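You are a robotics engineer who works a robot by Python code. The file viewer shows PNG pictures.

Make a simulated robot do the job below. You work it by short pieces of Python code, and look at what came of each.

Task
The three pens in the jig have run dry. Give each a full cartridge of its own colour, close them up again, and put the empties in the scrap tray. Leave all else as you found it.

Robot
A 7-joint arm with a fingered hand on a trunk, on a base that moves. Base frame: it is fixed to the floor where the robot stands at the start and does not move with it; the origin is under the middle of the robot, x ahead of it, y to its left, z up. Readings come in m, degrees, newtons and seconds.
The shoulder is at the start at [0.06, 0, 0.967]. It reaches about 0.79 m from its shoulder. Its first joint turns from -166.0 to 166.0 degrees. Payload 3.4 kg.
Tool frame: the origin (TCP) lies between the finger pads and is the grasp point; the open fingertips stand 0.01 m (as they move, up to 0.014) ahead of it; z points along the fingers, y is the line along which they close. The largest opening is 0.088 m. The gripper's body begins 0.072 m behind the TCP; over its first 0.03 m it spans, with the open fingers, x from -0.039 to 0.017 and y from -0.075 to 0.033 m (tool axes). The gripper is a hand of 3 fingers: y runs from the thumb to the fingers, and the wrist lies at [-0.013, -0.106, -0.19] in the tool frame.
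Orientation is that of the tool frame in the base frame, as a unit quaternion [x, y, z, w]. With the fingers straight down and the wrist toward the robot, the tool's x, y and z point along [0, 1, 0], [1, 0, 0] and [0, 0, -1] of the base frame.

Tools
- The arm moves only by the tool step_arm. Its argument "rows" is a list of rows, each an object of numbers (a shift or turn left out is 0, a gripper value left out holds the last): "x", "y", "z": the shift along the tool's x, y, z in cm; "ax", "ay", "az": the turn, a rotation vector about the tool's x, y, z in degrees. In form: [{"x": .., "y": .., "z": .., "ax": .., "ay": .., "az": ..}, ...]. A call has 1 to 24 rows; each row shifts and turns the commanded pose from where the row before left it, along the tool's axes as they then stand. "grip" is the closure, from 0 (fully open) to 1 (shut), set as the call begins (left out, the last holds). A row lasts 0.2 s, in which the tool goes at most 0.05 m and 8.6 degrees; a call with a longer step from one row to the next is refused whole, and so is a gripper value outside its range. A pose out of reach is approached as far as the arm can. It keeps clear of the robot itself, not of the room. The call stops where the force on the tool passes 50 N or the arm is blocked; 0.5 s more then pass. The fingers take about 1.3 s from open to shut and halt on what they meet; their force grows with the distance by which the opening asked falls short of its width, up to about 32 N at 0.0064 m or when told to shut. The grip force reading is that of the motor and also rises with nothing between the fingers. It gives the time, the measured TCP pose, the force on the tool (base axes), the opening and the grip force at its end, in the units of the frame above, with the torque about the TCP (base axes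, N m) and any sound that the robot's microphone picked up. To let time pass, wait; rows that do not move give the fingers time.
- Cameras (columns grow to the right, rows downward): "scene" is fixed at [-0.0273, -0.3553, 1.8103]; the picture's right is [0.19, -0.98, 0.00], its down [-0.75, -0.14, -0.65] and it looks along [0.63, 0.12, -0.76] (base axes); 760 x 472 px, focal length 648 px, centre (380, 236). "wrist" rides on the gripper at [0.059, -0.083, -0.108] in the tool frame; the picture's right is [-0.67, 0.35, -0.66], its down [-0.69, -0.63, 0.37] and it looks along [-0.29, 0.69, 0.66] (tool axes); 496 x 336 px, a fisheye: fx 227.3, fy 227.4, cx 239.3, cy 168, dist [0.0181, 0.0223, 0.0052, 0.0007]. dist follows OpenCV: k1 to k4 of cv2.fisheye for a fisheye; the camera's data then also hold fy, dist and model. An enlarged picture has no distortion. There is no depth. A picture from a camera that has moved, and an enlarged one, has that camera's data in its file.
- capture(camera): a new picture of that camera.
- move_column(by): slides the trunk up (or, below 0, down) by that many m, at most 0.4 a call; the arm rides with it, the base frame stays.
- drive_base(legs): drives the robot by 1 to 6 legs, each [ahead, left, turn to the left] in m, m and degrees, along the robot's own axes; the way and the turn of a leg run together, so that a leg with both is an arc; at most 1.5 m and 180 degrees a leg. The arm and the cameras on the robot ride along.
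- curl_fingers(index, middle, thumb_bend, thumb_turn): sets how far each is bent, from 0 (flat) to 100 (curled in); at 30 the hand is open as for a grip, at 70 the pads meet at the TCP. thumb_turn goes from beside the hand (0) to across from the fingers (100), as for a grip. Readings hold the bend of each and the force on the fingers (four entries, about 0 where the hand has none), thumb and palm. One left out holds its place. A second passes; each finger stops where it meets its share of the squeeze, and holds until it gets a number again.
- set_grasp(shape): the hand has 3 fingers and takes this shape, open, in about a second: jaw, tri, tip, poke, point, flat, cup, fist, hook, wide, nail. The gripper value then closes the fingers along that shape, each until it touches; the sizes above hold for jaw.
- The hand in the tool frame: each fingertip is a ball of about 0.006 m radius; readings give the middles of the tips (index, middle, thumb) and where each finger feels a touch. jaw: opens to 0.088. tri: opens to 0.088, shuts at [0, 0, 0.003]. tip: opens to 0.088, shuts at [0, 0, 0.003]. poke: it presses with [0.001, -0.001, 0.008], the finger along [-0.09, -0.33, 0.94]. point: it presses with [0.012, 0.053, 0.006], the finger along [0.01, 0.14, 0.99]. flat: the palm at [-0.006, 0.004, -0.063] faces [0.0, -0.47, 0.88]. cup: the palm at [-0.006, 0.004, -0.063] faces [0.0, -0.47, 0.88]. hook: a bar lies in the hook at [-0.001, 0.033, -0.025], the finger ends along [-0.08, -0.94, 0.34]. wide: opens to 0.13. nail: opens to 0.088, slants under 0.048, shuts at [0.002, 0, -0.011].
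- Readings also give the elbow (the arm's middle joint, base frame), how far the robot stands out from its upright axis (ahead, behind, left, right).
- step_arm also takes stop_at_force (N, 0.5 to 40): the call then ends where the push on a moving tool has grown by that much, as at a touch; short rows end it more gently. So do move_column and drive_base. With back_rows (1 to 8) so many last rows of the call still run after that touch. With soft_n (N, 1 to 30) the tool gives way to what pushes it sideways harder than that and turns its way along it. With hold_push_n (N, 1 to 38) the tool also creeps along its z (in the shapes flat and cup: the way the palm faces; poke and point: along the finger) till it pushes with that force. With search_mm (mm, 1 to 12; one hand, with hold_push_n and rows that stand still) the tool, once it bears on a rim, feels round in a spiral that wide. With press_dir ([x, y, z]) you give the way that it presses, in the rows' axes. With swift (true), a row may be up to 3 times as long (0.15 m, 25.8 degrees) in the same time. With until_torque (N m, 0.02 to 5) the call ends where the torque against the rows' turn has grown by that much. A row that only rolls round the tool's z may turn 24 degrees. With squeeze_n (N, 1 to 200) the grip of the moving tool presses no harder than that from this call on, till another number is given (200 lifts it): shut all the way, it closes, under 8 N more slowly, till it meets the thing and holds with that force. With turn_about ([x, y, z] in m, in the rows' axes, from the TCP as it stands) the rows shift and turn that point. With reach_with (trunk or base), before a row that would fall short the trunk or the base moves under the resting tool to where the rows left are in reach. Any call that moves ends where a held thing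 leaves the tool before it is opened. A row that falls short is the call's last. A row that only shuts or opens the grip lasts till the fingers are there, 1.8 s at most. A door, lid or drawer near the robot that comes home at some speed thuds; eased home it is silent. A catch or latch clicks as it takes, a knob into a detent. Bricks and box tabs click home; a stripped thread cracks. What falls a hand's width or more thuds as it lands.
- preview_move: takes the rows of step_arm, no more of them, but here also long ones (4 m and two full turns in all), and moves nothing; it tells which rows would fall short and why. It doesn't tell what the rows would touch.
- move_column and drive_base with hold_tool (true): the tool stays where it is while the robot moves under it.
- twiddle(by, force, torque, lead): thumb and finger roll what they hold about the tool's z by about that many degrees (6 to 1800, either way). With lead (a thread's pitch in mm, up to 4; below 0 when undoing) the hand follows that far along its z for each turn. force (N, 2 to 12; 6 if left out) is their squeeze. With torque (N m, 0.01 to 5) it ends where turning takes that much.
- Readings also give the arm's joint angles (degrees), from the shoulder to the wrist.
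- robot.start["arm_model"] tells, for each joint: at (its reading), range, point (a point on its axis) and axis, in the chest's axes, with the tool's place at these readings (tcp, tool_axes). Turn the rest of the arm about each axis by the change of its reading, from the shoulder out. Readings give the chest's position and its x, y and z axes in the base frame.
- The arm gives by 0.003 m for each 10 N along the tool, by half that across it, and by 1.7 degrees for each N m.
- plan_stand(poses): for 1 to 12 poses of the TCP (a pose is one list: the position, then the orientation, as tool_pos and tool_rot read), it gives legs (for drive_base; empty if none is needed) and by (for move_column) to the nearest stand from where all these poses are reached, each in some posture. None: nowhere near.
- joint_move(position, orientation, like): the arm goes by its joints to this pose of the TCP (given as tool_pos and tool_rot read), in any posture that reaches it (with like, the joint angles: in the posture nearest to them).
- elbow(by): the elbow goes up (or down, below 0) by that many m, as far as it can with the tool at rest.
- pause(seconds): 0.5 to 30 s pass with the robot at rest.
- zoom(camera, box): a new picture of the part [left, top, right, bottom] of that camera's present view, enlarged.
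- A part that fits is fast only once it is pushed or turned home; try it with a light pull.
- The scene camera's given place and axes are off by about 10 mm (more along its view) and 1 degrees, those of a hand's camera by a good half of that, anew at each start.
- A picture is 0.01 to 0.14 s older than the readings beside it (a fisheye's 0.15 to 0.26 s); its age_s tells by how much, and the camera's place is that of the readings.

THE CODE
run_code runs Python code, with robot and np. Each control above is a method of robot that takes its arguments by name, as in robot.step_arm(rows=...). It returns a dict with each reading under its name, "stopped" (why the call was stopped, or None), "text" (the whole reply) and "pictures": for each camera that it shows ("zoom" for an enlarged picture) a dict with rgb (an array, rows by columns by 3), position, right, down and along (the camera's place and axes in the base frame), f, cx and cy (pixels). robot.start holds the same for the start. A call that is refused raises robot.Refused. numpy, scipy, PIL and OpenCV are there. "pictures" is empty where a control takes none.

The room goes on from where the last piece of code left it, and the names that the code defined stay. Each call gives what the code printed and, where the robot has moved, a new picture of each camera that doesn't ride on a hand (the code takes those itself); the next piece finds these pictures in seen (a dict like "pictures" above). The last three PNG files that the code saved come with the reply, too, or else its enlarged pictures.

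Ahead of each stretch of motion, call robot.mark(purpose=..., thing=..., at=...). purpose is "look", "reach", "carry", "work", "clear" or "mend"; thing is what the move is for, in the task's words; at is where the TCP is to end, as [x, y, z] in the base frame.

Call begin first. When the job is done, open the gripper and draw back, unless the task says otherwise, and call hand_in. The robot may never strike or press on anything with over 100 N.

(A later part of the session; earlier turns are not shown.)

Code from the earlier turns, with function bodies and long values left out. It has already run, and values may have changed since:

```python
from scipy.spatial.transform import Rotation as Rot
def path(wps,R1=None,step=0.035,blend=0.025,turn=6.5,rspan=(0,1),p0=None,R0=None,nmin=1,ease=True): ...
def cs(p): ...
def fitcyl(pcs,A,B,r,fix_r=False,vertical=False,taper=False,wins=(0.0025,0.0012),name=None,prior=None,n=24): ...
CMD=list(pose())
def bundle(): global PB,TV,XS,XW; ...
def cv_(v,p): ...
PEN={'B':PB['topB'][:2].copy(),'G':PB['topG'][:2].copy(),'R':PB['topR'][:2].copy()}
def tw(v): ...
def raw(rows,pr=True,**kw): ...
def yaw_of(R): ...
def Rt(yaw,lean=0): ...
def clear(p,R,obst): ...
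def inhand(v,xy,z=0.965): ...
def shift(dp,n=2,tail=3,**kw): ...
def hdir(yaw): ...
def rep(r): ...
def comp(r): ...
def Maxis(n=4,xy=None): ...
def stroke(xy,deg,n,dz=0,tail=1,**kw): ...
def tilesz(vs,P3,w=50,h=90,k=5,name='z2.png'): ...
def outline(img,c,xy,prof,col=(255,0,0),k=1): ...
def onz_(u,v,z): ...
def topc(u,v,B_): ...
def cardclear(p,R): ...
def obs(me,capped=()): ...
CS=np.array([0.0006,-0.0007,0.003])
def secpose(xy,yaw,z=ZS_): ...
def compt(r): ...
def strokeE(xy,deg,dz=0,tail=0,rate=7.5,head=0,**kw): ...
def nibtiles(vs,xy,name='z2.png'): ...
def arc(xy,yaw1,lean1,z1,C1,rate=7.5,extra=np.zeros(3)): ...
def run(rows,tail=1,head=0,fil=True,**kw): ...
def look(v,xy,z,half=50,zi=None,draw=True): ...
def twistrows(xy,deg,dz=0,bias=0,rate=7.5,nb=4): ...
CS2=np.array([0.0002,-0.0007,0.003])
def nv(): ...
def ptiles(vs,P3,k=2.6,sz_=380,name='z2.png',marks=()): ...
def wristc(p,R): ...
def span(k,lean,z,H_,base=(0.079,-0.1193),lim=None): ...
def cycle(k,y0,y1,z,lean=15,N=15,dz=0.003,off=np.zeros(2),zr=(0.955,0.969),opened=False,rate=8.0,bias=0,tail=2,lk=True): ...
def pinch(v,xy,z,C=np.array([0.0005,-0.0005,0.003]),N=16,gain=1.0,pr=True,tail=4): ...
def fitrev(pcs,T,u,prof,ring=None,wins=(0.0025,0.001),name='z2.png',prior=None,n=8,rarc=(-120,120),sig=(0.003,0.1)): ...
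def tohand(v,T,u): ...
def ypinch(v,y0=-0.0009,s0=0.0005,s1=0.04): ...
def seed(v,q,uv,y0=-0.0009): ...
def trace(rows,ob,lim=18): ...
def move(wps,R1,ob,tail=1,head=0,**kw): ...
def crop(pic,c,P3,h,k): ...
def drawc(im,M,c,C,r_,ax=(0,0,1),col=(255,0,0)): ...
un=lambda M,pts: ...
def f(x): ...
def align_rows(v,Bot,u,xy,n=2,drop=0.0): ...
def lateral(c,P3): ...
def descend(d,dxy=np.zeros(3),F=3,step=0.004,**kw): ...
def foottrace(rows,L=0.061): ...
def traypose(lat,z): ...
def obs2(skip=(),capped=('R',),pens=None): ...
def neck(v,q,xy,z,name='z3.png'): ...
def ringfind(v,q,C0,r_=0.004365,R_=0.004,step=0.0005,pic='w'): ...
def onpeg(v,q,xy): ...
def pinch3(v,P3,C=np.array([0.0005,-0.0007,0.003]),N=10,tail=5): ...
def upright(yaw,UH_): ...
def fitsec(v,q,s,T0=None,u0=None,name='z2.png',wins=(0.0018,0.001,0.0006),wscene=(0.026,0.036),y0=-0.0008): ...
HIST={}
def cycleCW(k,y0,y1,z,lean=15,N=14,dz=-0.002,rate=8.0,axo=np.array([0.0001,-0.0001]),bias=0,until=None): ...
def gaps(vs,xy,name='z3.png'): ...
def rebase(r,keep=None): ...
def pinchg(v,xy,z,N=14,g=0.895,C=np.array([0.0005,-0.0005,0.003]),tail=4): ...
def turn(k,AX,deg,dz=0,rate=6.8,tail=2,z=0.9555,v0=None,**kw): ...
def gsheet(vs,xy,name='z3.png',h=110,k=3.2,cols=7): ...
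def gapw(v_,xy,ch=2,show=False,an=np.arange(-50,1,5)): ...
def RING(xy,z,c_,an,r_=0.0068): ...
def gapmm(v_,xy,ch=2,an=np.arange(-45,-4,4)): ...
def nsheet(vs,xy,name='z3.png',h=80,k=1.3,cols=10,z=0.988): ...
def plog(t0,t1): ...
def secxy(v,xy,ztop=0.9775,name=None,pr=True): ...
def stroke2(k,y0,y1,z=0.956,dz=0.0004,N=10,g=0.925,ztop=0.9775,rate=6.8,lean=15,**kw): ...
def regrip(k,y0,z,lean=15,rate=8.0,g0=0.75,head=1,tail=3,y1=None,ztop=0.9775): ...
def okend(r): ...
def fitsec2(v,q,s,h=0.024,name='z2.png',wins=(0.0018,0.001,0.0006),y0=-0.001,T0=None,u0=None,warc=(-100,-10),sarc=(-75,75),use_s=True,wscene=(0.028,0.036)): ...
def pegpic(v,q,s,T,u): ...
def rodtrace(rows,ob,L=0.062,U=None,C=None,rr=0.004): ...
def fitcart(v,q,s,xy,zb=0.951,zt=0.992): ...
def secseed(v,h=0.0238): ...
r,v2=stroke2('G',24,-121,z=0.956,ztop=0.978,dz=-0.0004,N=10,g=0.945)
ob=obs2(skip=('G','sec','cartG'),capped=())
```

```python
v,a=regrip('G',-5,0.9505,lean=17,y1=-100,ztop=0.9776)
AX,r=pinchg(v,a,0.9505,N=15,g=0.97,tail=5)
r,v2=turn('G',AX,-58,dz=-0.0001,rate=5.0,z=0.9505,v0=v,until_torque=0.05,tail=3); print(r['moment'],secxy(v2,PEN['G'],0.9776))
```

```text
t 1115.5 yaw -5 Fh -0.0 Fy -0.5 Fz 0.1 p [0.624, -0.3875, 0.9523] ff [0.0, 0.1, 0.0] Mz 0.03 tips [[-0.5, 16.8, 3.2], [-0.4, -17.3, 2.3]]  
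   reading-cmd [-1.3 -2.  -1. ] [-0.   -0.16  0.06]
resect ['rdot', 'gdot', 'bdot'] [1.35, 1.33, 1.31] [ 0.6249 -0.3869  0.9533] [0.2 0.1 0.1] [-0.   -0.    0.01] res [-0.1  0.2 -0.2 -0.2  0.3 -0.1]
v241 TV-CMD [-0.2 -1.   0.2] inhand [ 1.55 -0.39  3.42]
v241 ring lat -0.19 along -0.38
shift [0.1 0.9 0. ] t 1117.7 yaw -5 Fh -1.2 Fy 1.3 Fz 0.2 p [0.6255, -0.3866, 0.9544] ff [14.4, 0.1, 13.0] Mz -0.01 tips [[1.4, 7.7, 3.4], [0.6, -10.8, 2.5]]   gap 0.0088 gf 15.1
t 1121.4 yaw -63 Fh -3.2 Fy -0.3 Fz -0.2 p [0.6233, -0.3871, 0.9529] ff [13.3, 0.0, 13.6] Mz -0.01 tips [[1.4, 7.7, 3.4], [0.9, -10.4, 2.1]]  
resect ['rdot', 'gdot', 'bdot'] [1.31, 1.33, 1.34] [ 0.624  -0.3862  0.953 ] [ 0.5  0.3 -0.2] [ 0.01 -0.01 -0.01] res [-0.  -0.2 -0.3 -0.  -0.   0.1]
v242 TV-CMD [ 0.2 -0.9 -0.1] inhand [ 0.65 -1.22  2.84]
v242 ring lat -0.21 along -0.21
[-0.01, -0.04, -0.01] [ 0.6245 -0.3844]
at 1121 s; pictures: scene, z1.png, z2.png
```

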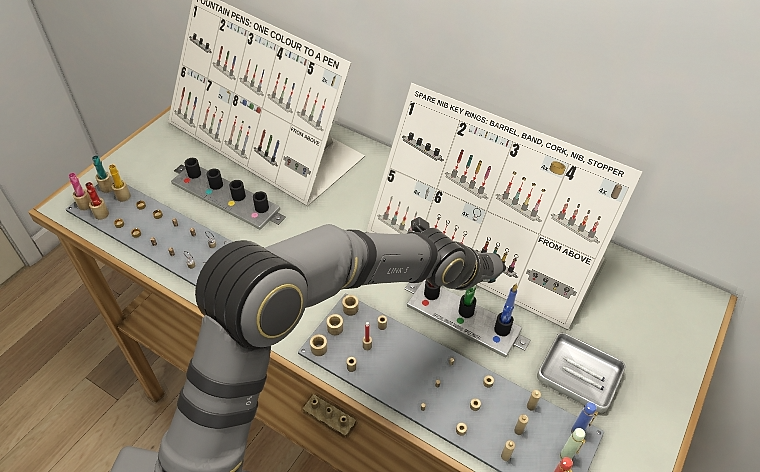

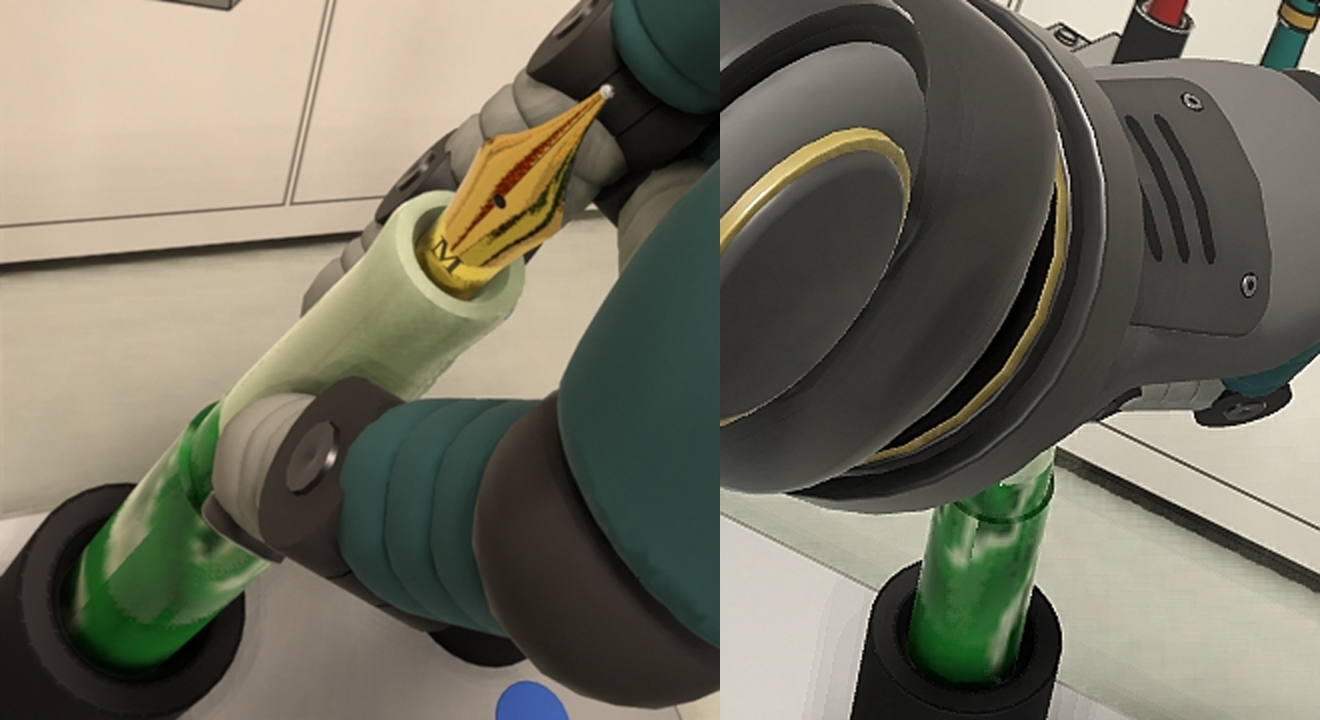

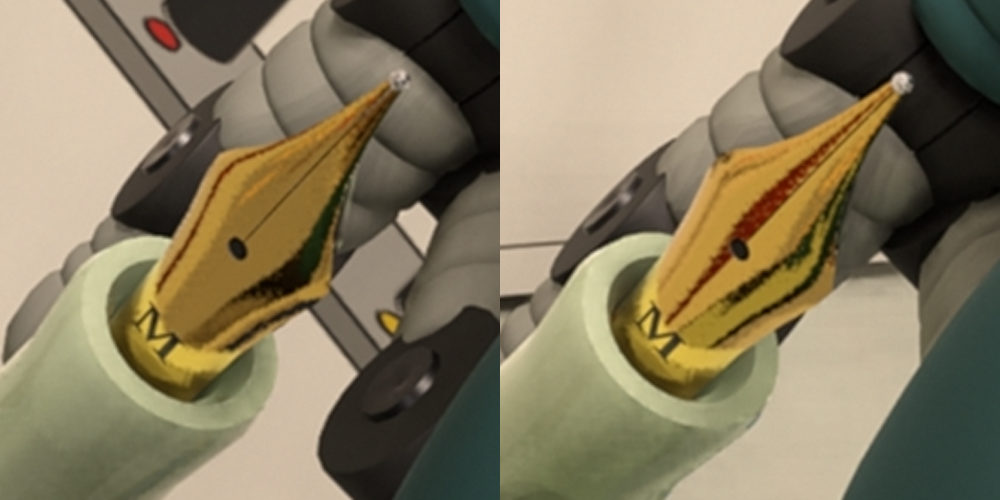

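```python
v=v2
r=shift(-0.0013*hdir(-63),n=1,tail=2,pr=False,grip=1.0,squeeze_n=26); print(compt(r))
F=np.array(r.get('mean force') or r['wrist_force']); AX=(tw([0.0007,-0.0009,0.003])+F*0.0004)[:2]
r,v2=turn('G',AX,-48,dz=0,rate=3.4,z=0.9505,v0=v,until_torque=0.08,tail=3); print(r['moment'],secxy(v2,PEN['G'],0.9776))
```

```text
t 1122.2 yaw -63 Fh -1.6 Fy 1.0 Fz -0.3 p [0.623, -0.3868, 0.9529] ff [23.8, 0.1, 23.1] Mz -0.02 tips [[1.4, 7.7, 3.4], [0.9, -10.4, 2.1]]  
t 1126.8 yaw -109 Fh 1.4 Fy 2.8 Fz 0.7 p [0.6238, -0.3856, 0.9545] ff [26.9, 0.1, 25.1] Mz 0.04 tips [[1.0, 9.1, 4.8], [-1.9, -9.6, 0.5]]  stopped in row 16: the torque grew by the amount asked; the commanded pose is now the measured one
resect ['gdot'] [1.32] [ 0.6242 -0.3844  0.9538] [ 0.4  1.3 -0.5] [ 0.03 -0.01 -0.01] res [-0.4  0.8]
v243 TV-CMD [ 0.4  1.2 -0.7] inhand [-0.49 -0.17  3.27]
v243 ring lat -0.50 along 0.29
[-0.06, -0.01, 0.04] [ 0.6243 -0.3841]
at 1127 s; pictures: scene, z1.png, z2.png
```

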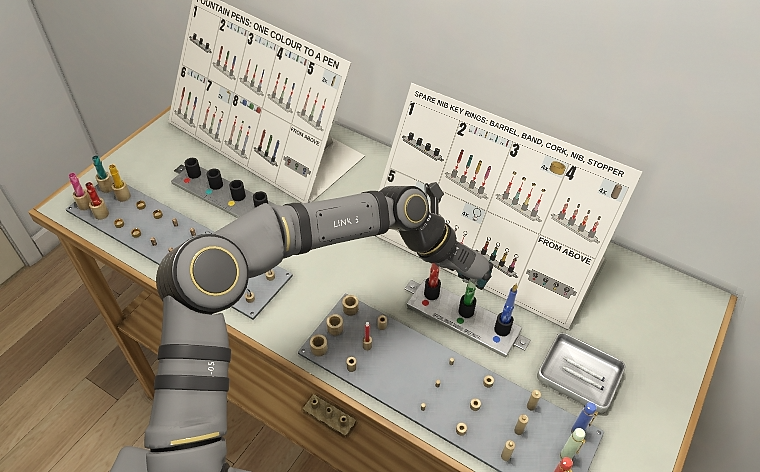

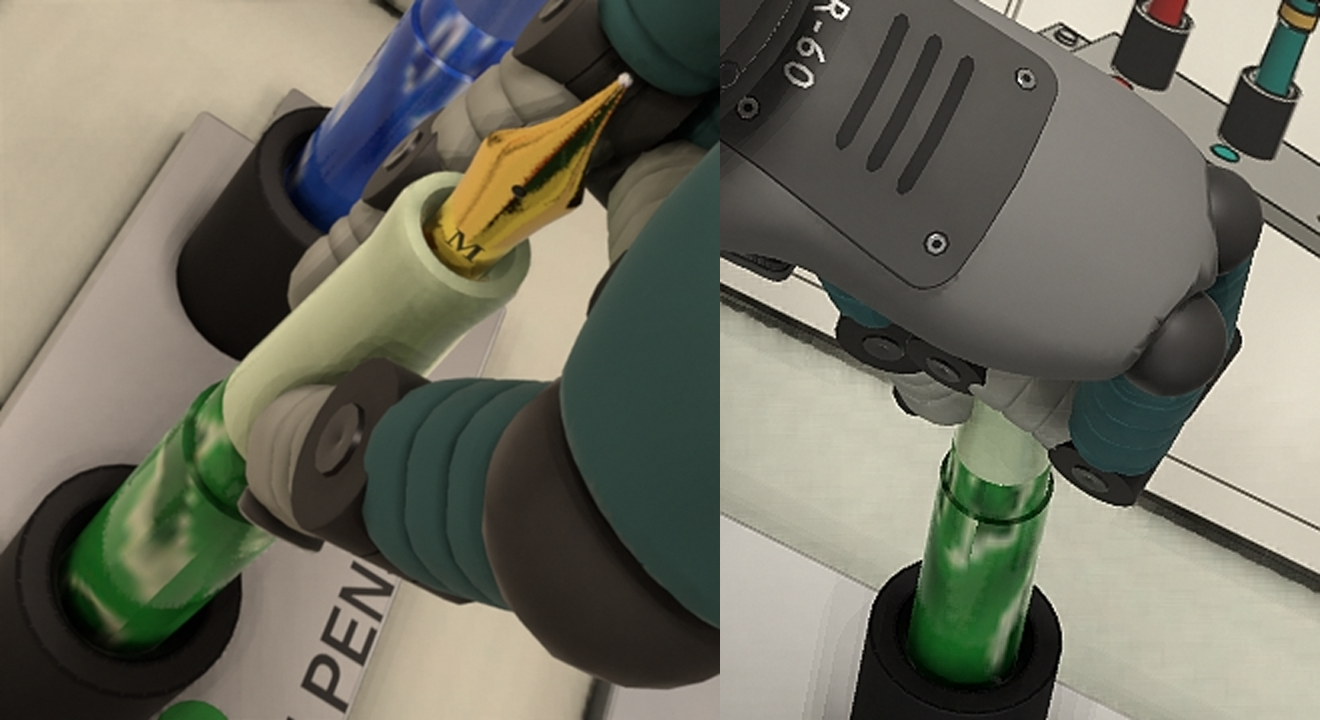

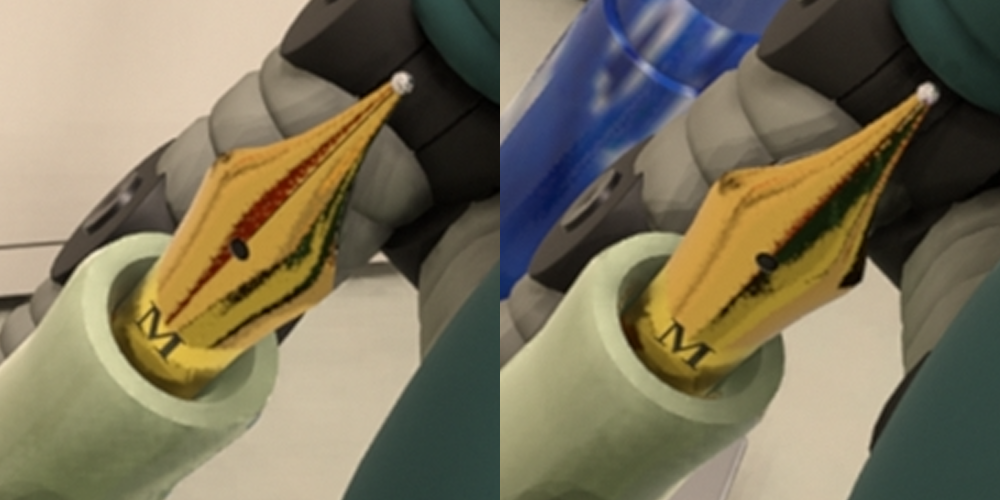

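```python
CMD[0]=np.array([0.6239,-0.3850,0.9540])
RR=Rt(-112,20); pR=np.r_[PEN['R'],0.9482]-RR.apply(CS2); ob=obs2(skip=('R','sec','cartG'),capped=()); ob2=obs2(skip=('G','sec','cartG'),capped=())
print([(y,min(clear(np.r_[PEN['R'],0.9482]-Rt(y,20).apply(CS),Rt(y,20),ob).items(),key=lambda t:t[1])) for y in (-125,-115,-105,-95,-80,-70,-60,-30)])
wps=[CMD[0]+[0,0,0.078],np.r_[pR[:2],1.03],pR]
rows=path(wps,RR,p0=CMD[0],R0=CMD[1],blend=[0.018,0.018],step=0.022,rspan=(0.2,0.7))
print(len(rows),trace(rows[:5],ob2),trace(rows,obs2(skip=('G','R','sec','cartG'),capped=())),robot.preview_move(rows=rows)['text'].split('\n')[0])
p_,R_=CMD[0].copy(),CMD[1]
for w in rows:
    p_=p_+R_.apply([w[k]/100 for k in 'xyz']); R_=R_*Rot.from_rotvec([w[k] for k in('ax','ay','az')],degrees=True); print(np.round(p_,3),{k:d for k,d in clear(p_,R_,obs2(skip=('sec','cartG'),capped=())).items() if k in 'GR'})
```

```text
[(-125, ('G', 27)), (-115, ('G', 22)), (-105, ('G', 18)), (-95, ('G', 17)), (-80, ('G', 14)), (-70, ('G', 15)), (-60, ('G', 8)), (-30, ('G', 4))]
11 {'B': 19, 'R': 13} {'B': 19} every row is in reach
[ 0.624 -0.385  0.966] {'G': 11, 'R': 13}
[ 0.624 -0.385  0.987] {'G': 12, 'R': 27}
[ 0.624 -0.385  1.009] {'G': 24, 'R': 35}
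[ 0.626 -0.38   1.028] {'G': 43, 'R': 46}
[ 0.633 -0.36   1.031] {'G': 46, 'R': 40}
[ 0.64  -0.34   1.031] {'G': 46, 'R': 39}
[ 0.646 -0.322  1.024] {'G': 45, 'R': 36}
[ 0.648 -0.319  1.003] {'G': 31, 'R': 20}
[ 0.648 -0.319  0.982] {'G': 21, 'R': 12}
[ 0.648 -0.319  0.961] {'G': 21, 'R': 12}
[ 0.648 -0.319  0.951] {'G': 21, 'R': 12}
at 1127 s; pictures: scene
```

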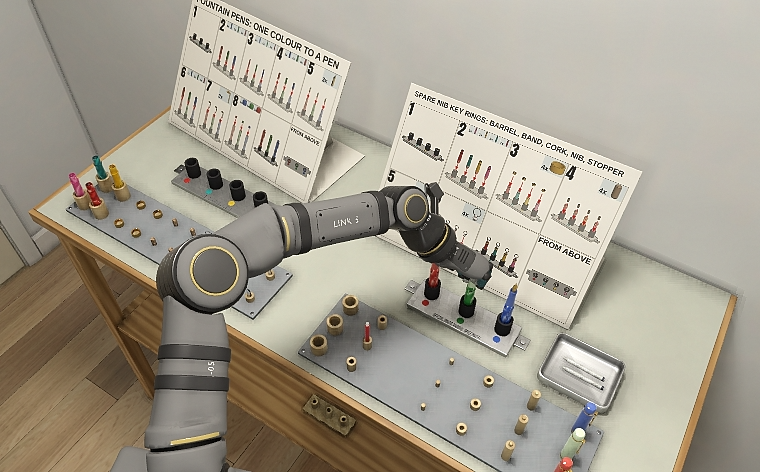

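```python
robot.mark(purpose='reach',thing='grip section of the red pen',at=pR.round(4).tolist())
r=run(rows,head=2,tail=5,grip=0.66)
v=nv(); q,s=look(v,PEN['R'],0.96,zi=0.9482); a=secxy(v,PEN['R'],0.9775,name='z2.png'); print(a,inhand(v,a,0.9482))
A,B_,rr=fitcyl([(q,cv_(v,q)),(s,cs(s))],np.r_[PEN['R'],0.90],np.r_[PEN['R'],0.928],0.0077,vertical=True)
```

```text
t 1132.2 yaw -112 Fh 0.0 Fy -0.1 Fz 0.1 p [0.6456, -0.3181, 0.9492] ff [0.0, 0.0, 0.1] Mz 0.01 tips [[0.4, 20.9, 2.3], [-1.5, -20.8, 3.1]]  
   reading-cmd [-1.9  0.7 -1.8] [0.25 0.12 0.14]
resect ['rdot'] [1.29] [ 0.6474 -0.3174  0.9496] [ 0.7  1.1 -0.6] [ 0.02 -0.02 -0.01] res [-0.5  0.6]
v244 TV-CMD [ 0.3  1.2 -1. ] inhand [1.22 0.54 1.89]
v244 ring lat -0.17 along 0.19
[ 0.6488 -0.3185] [1.06 0.51 1.83]
fit [ 0.6491 -0.3185  0.9   ] [ 0.6491 -0.3185  0.928 ] dia mm [15.4417 15.4417] n 85 inl 40 tilt [0. 0.]
at 1132 s; pictures: scene, z1.png, z3.png, z2.png
```

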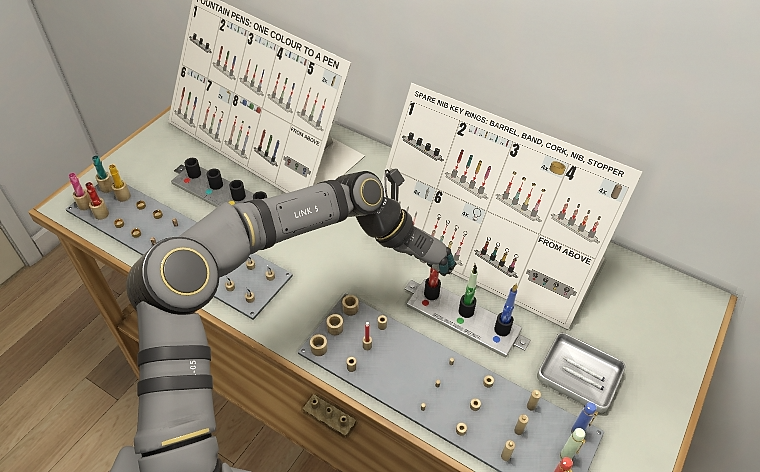

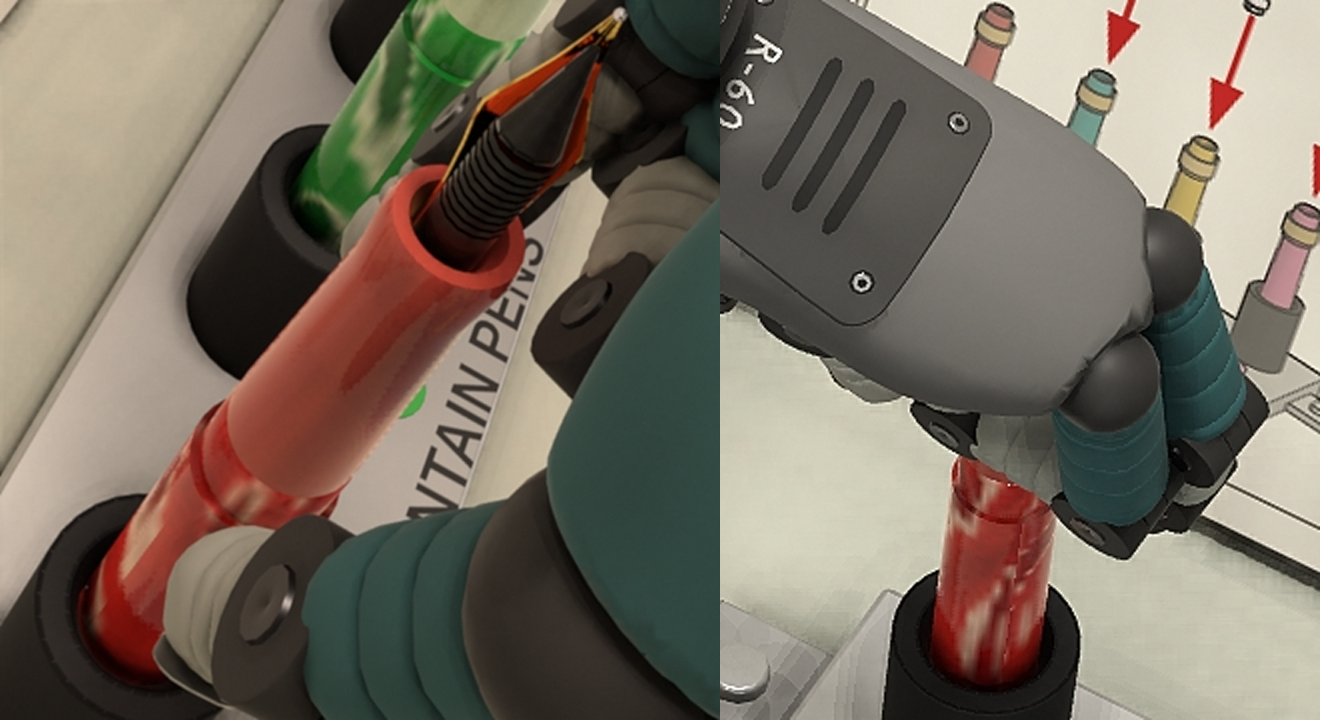

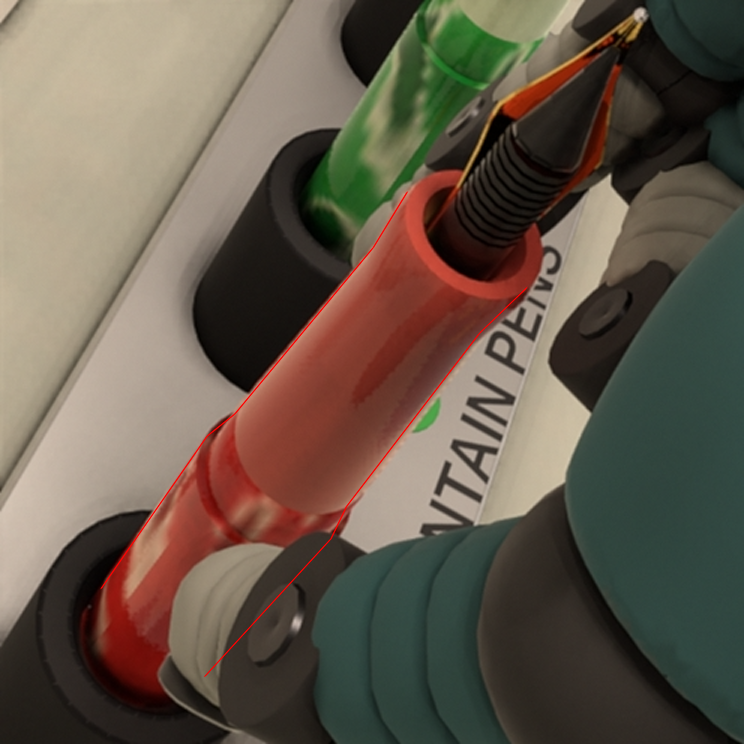

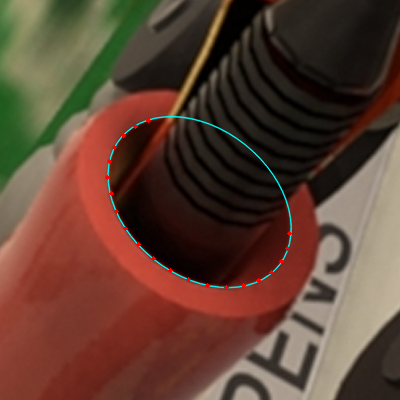

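```python
robot.mark(purpose='work',thing='grip section of the red pen',at=(np.r_[PEN['R'],0.9482]-Rt(-72,20).apply(CS)).round(4).tolist())
r=shift(0.0008*hdir(-112-90)+[0,0,0.0007],n=1,tail=7,pr=False,grip=1.0,squeeze_n=30); print(compt(r),r['moment'])
v=nv(); q,s=look(v,PEN['R'],0.96,zi=0.9482,draw=False); a=secxy(v,PEN['R'],0.9775); print(a,inhand(v,a,0.9482))
```

```text
t 1134.3 yaw -112 Fh -1.2 Fy -0.8 Fz -0.0 p [0.6468, -0.3189, 0.9512] ff [26.3, 0.0, 27.7] Mz -0.05 tips [[0.6, 8.4, 3.0], [-0.7, -10.6, 2.0]]   [-0.02, 0.04, -0.05]
resect ['rdot'] [1.31] [ 0.6463 -0.3179  0.9511] [-0.1  1.3 -0.3] [ 0.03  0.   -0.01] res [-0.   0.8]
v245 TV-CMD [-0.5  1.5 -0.2] inhand [ 1.55 -0.35  3.63]
v245 ring lat 0.37 along 0.44
[ 0.6492 -0.3188] [ 1.89 -0.28  3.75]
at 1134 s; pictures: scene, z1.png
```

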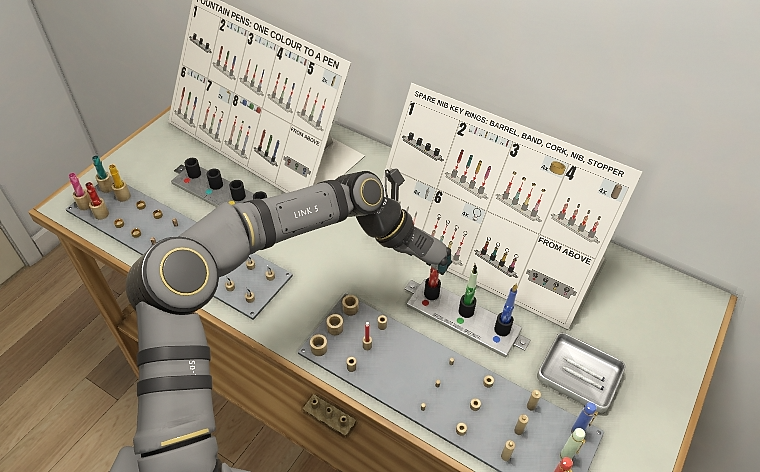

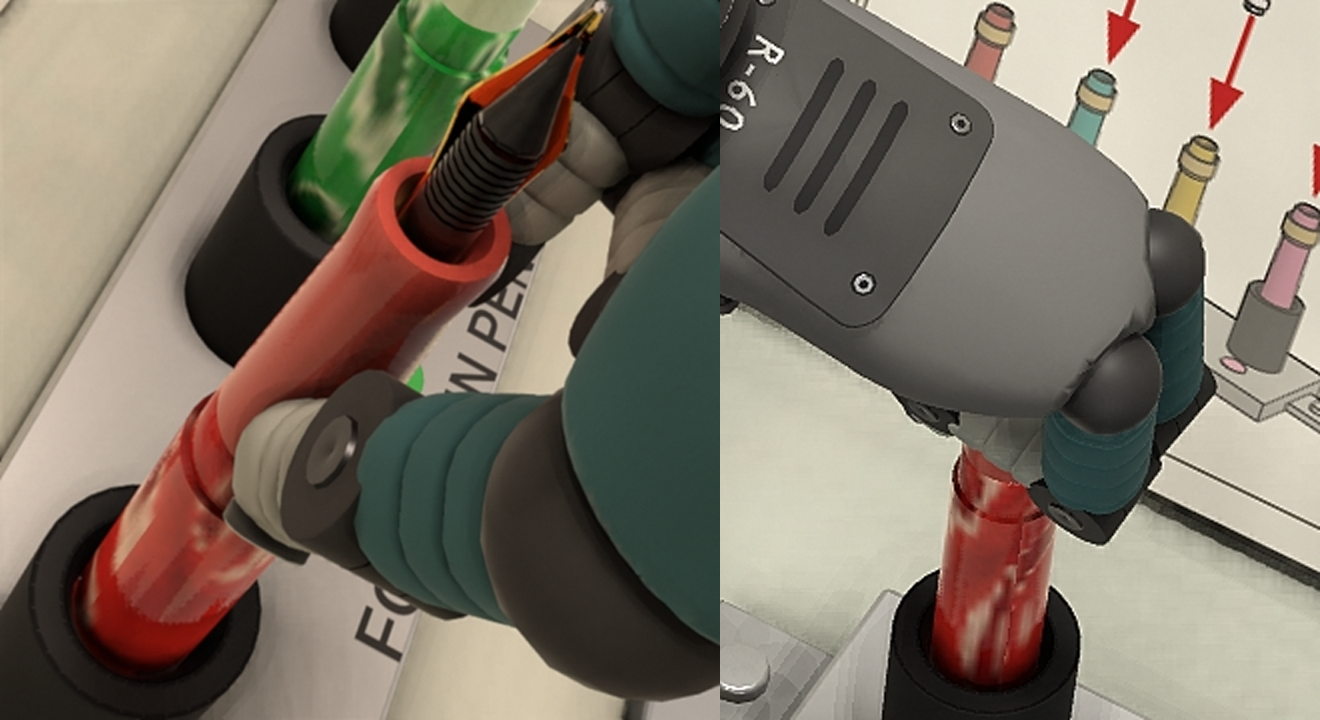

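```python
r=shift(0.0008*hdir(-112),n=1,tail=3,pr=False,grip=0.8); print(compt(r))
v=nv(); q,s=look(v,PEN['R'],0.96,zi=0.9482,draw=False); a=secxy(v,PEN['R'],0.9775); print(a,inhand(v,a,0.9482))
def fwd(v,a,z):
    h=inhand(v,a,z)/1000; R_=TV[v][1]; d=R_.apply(h-np.array([0.0005,-0.0007,0.003])); y=yaw_of(R_); return round(d@hdir(y)*1000,2),round(d@hdir(y-90)*1000,2)
print(fwd(v,a,0.9482))
```

```text
t 1135.9 yaw -112 Fh 0.0 Fy 0.0 Fz 0.4 p [0.6472, -0.3194, 0.9497] ff [0.0, 0.0, 0.0] Mz 0.02 tips [[0.3, 13.5, 2.9], [-0.2, -16.1, 2.4]]  
resect ['rdot'] [1.31] [ 0.6476 -0.3192  0.9503] [ 0.   0.7 -0.2] [ 0.01 -0.   -0.  ] res [-0.1  0.4]
v246 TV-CMD [-0.   0.4 -0.9] inhand [ 0.22 -1.1   2.36]
v246 ring lat -0.14 along -0.18
[ 0.6488 -0.3185] [ 0.09 -1.12  2.32]
(np.float64(-0.62), np.float64(-0.42))
at 1136 s; pictures: scene, z1.png
```

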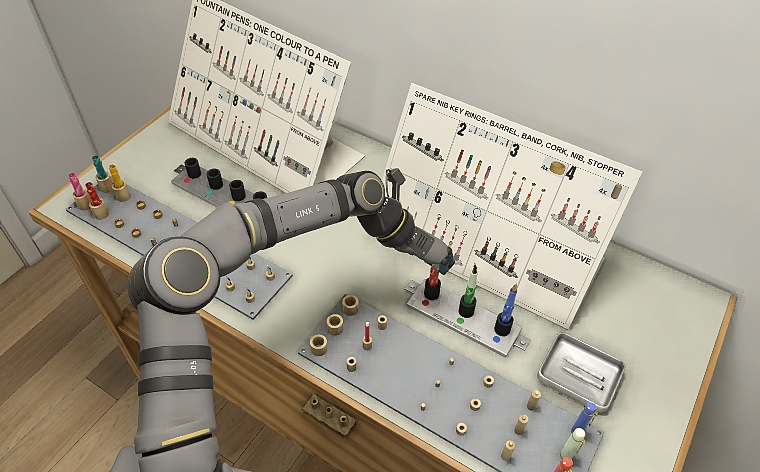

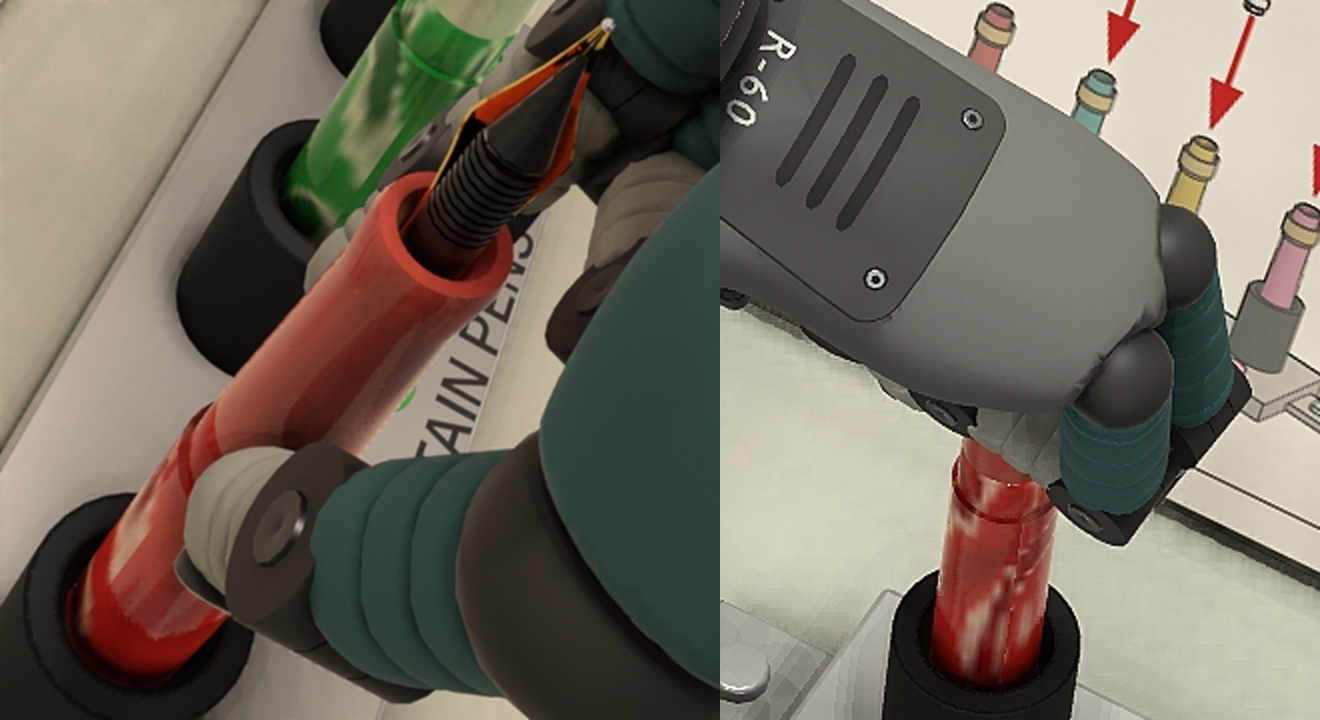

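```python
r=raw([{}]*7,pr=False,grip=1.0,squeeze_n=30); print(compt(r),r['moment'])
v=nv(); q,s=look(v,PEN['R'],0.96,zi=0.9482,draw=False); a=secxy(v,PEN['R'],0.9775); print(a,inhand(v,a,0.9482),fwd(v,a,0.9482))
```

```text
t 1138.1 yaw -112 Fh 0.5 Fy 0.6 Fz 0.1 p [0.6474, -0.3195, 0.9499] ff [26.7, 0.0, 26.2] Mz -0.08 tips [[0.7, 8.0, 3.1], [-1.6, -11.2, 1.0]]   [0.0, -0.03, -0.08]
resect ['rdot'] [1.31] [ 0.6477 -0.3194  0.9505] [ 0.1  0.5 -0.2] [ 0.01 -0.   -0.  ] res [-0.1  0.3]
v247 TV-CMD [ 0.2  0.3 -0.8] inhand [-0.01 -1.18  2.39]
v247 ring lat -0.17 along -0.24
[ 0.6488 -0.3185] [-0.17 -1.22  2.33] (np.float64(-0.86), np.float64(-0.52))
at 1138 s; pictures: scene, z1.png
```

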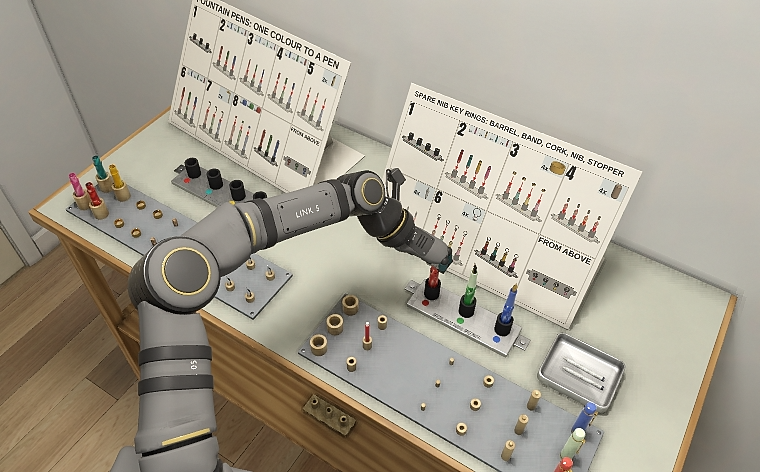

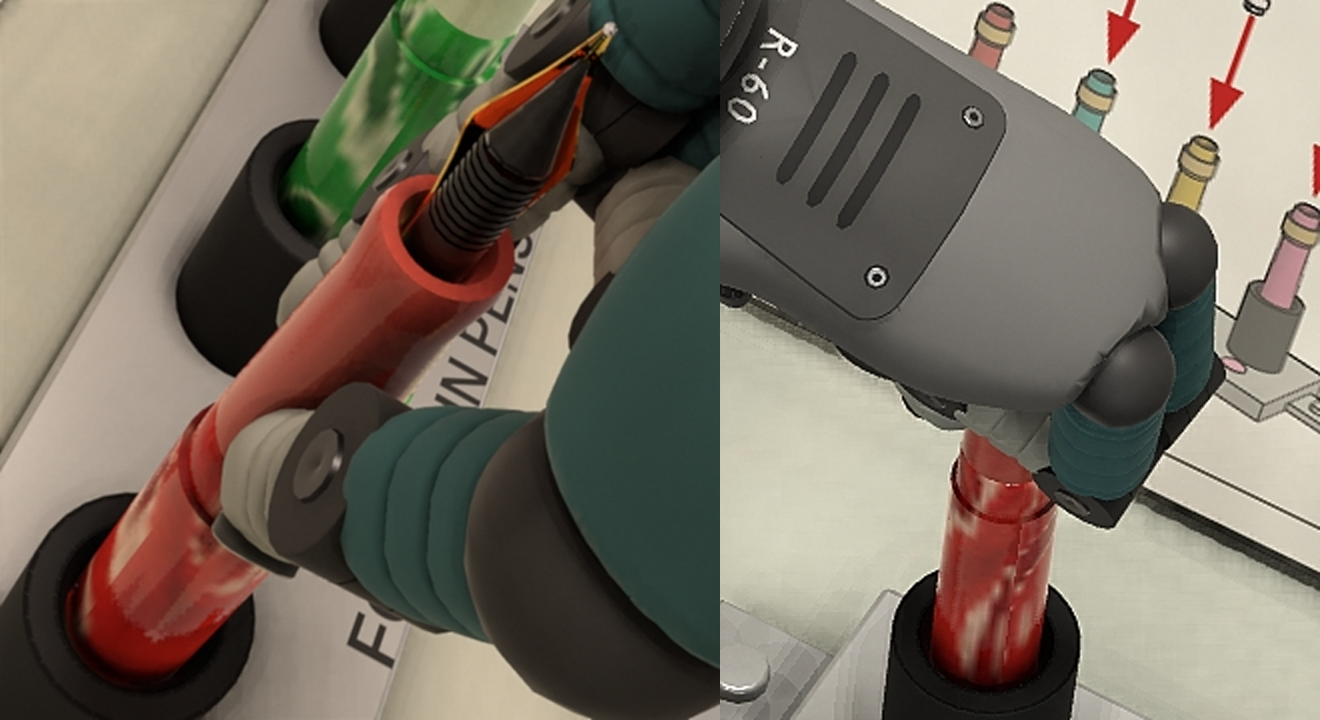

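```python
AX=(a+PEN['R'])/2-(TV[v][0]-CMD[0])[:2]
rows=twistrows(AX,28,dz=0,rate=7.0,bias=-0.0003,nb=3); print(len(rows),robot.preview_move(rows=rows)['text'].split('\n')[0])
r=run(rows,fil=False,tail=2); print(r['moment'])
v2=nv(); q,s=look(v2,PEN['R'],0.96,zi=0.9482,draw=False); a=secxy(v2,PEN['R'],0.9775); print(fwd(v2,a,0.9482)); nibtiles([v,v2],PEN['R'])
```

```text
5 every row is in reach
t 1140.3 yaw -84 Fh -0.8 Fy -0.2 Fz -1.0 p [0.6481, -0.3201, 0.9517] ff [8.4, 0.0, 10.3] Mz -0.05 tips [[4.1, 5.9, 3.0], [1.6, -11.0, 1.9]]  
[-0.05, 0.0, -0.05]
resect ['rdot'] [1.3] [ 0.6482 -0.32    0.9512] [ 0.   0.3 -0.1] [ 0.01 -0.   -0.  ] res [-0.1  0.1]
v248 TV-CMD [ 0.4  0.1 -0.1] inhand [-0.25 -1.34  3.11]
v248 ring lat -0.16 along 0.24
(np.float64(-0.83), np.float64(-0.68))
at 1140 s; pictures: scene, z1.png, z2.png
```

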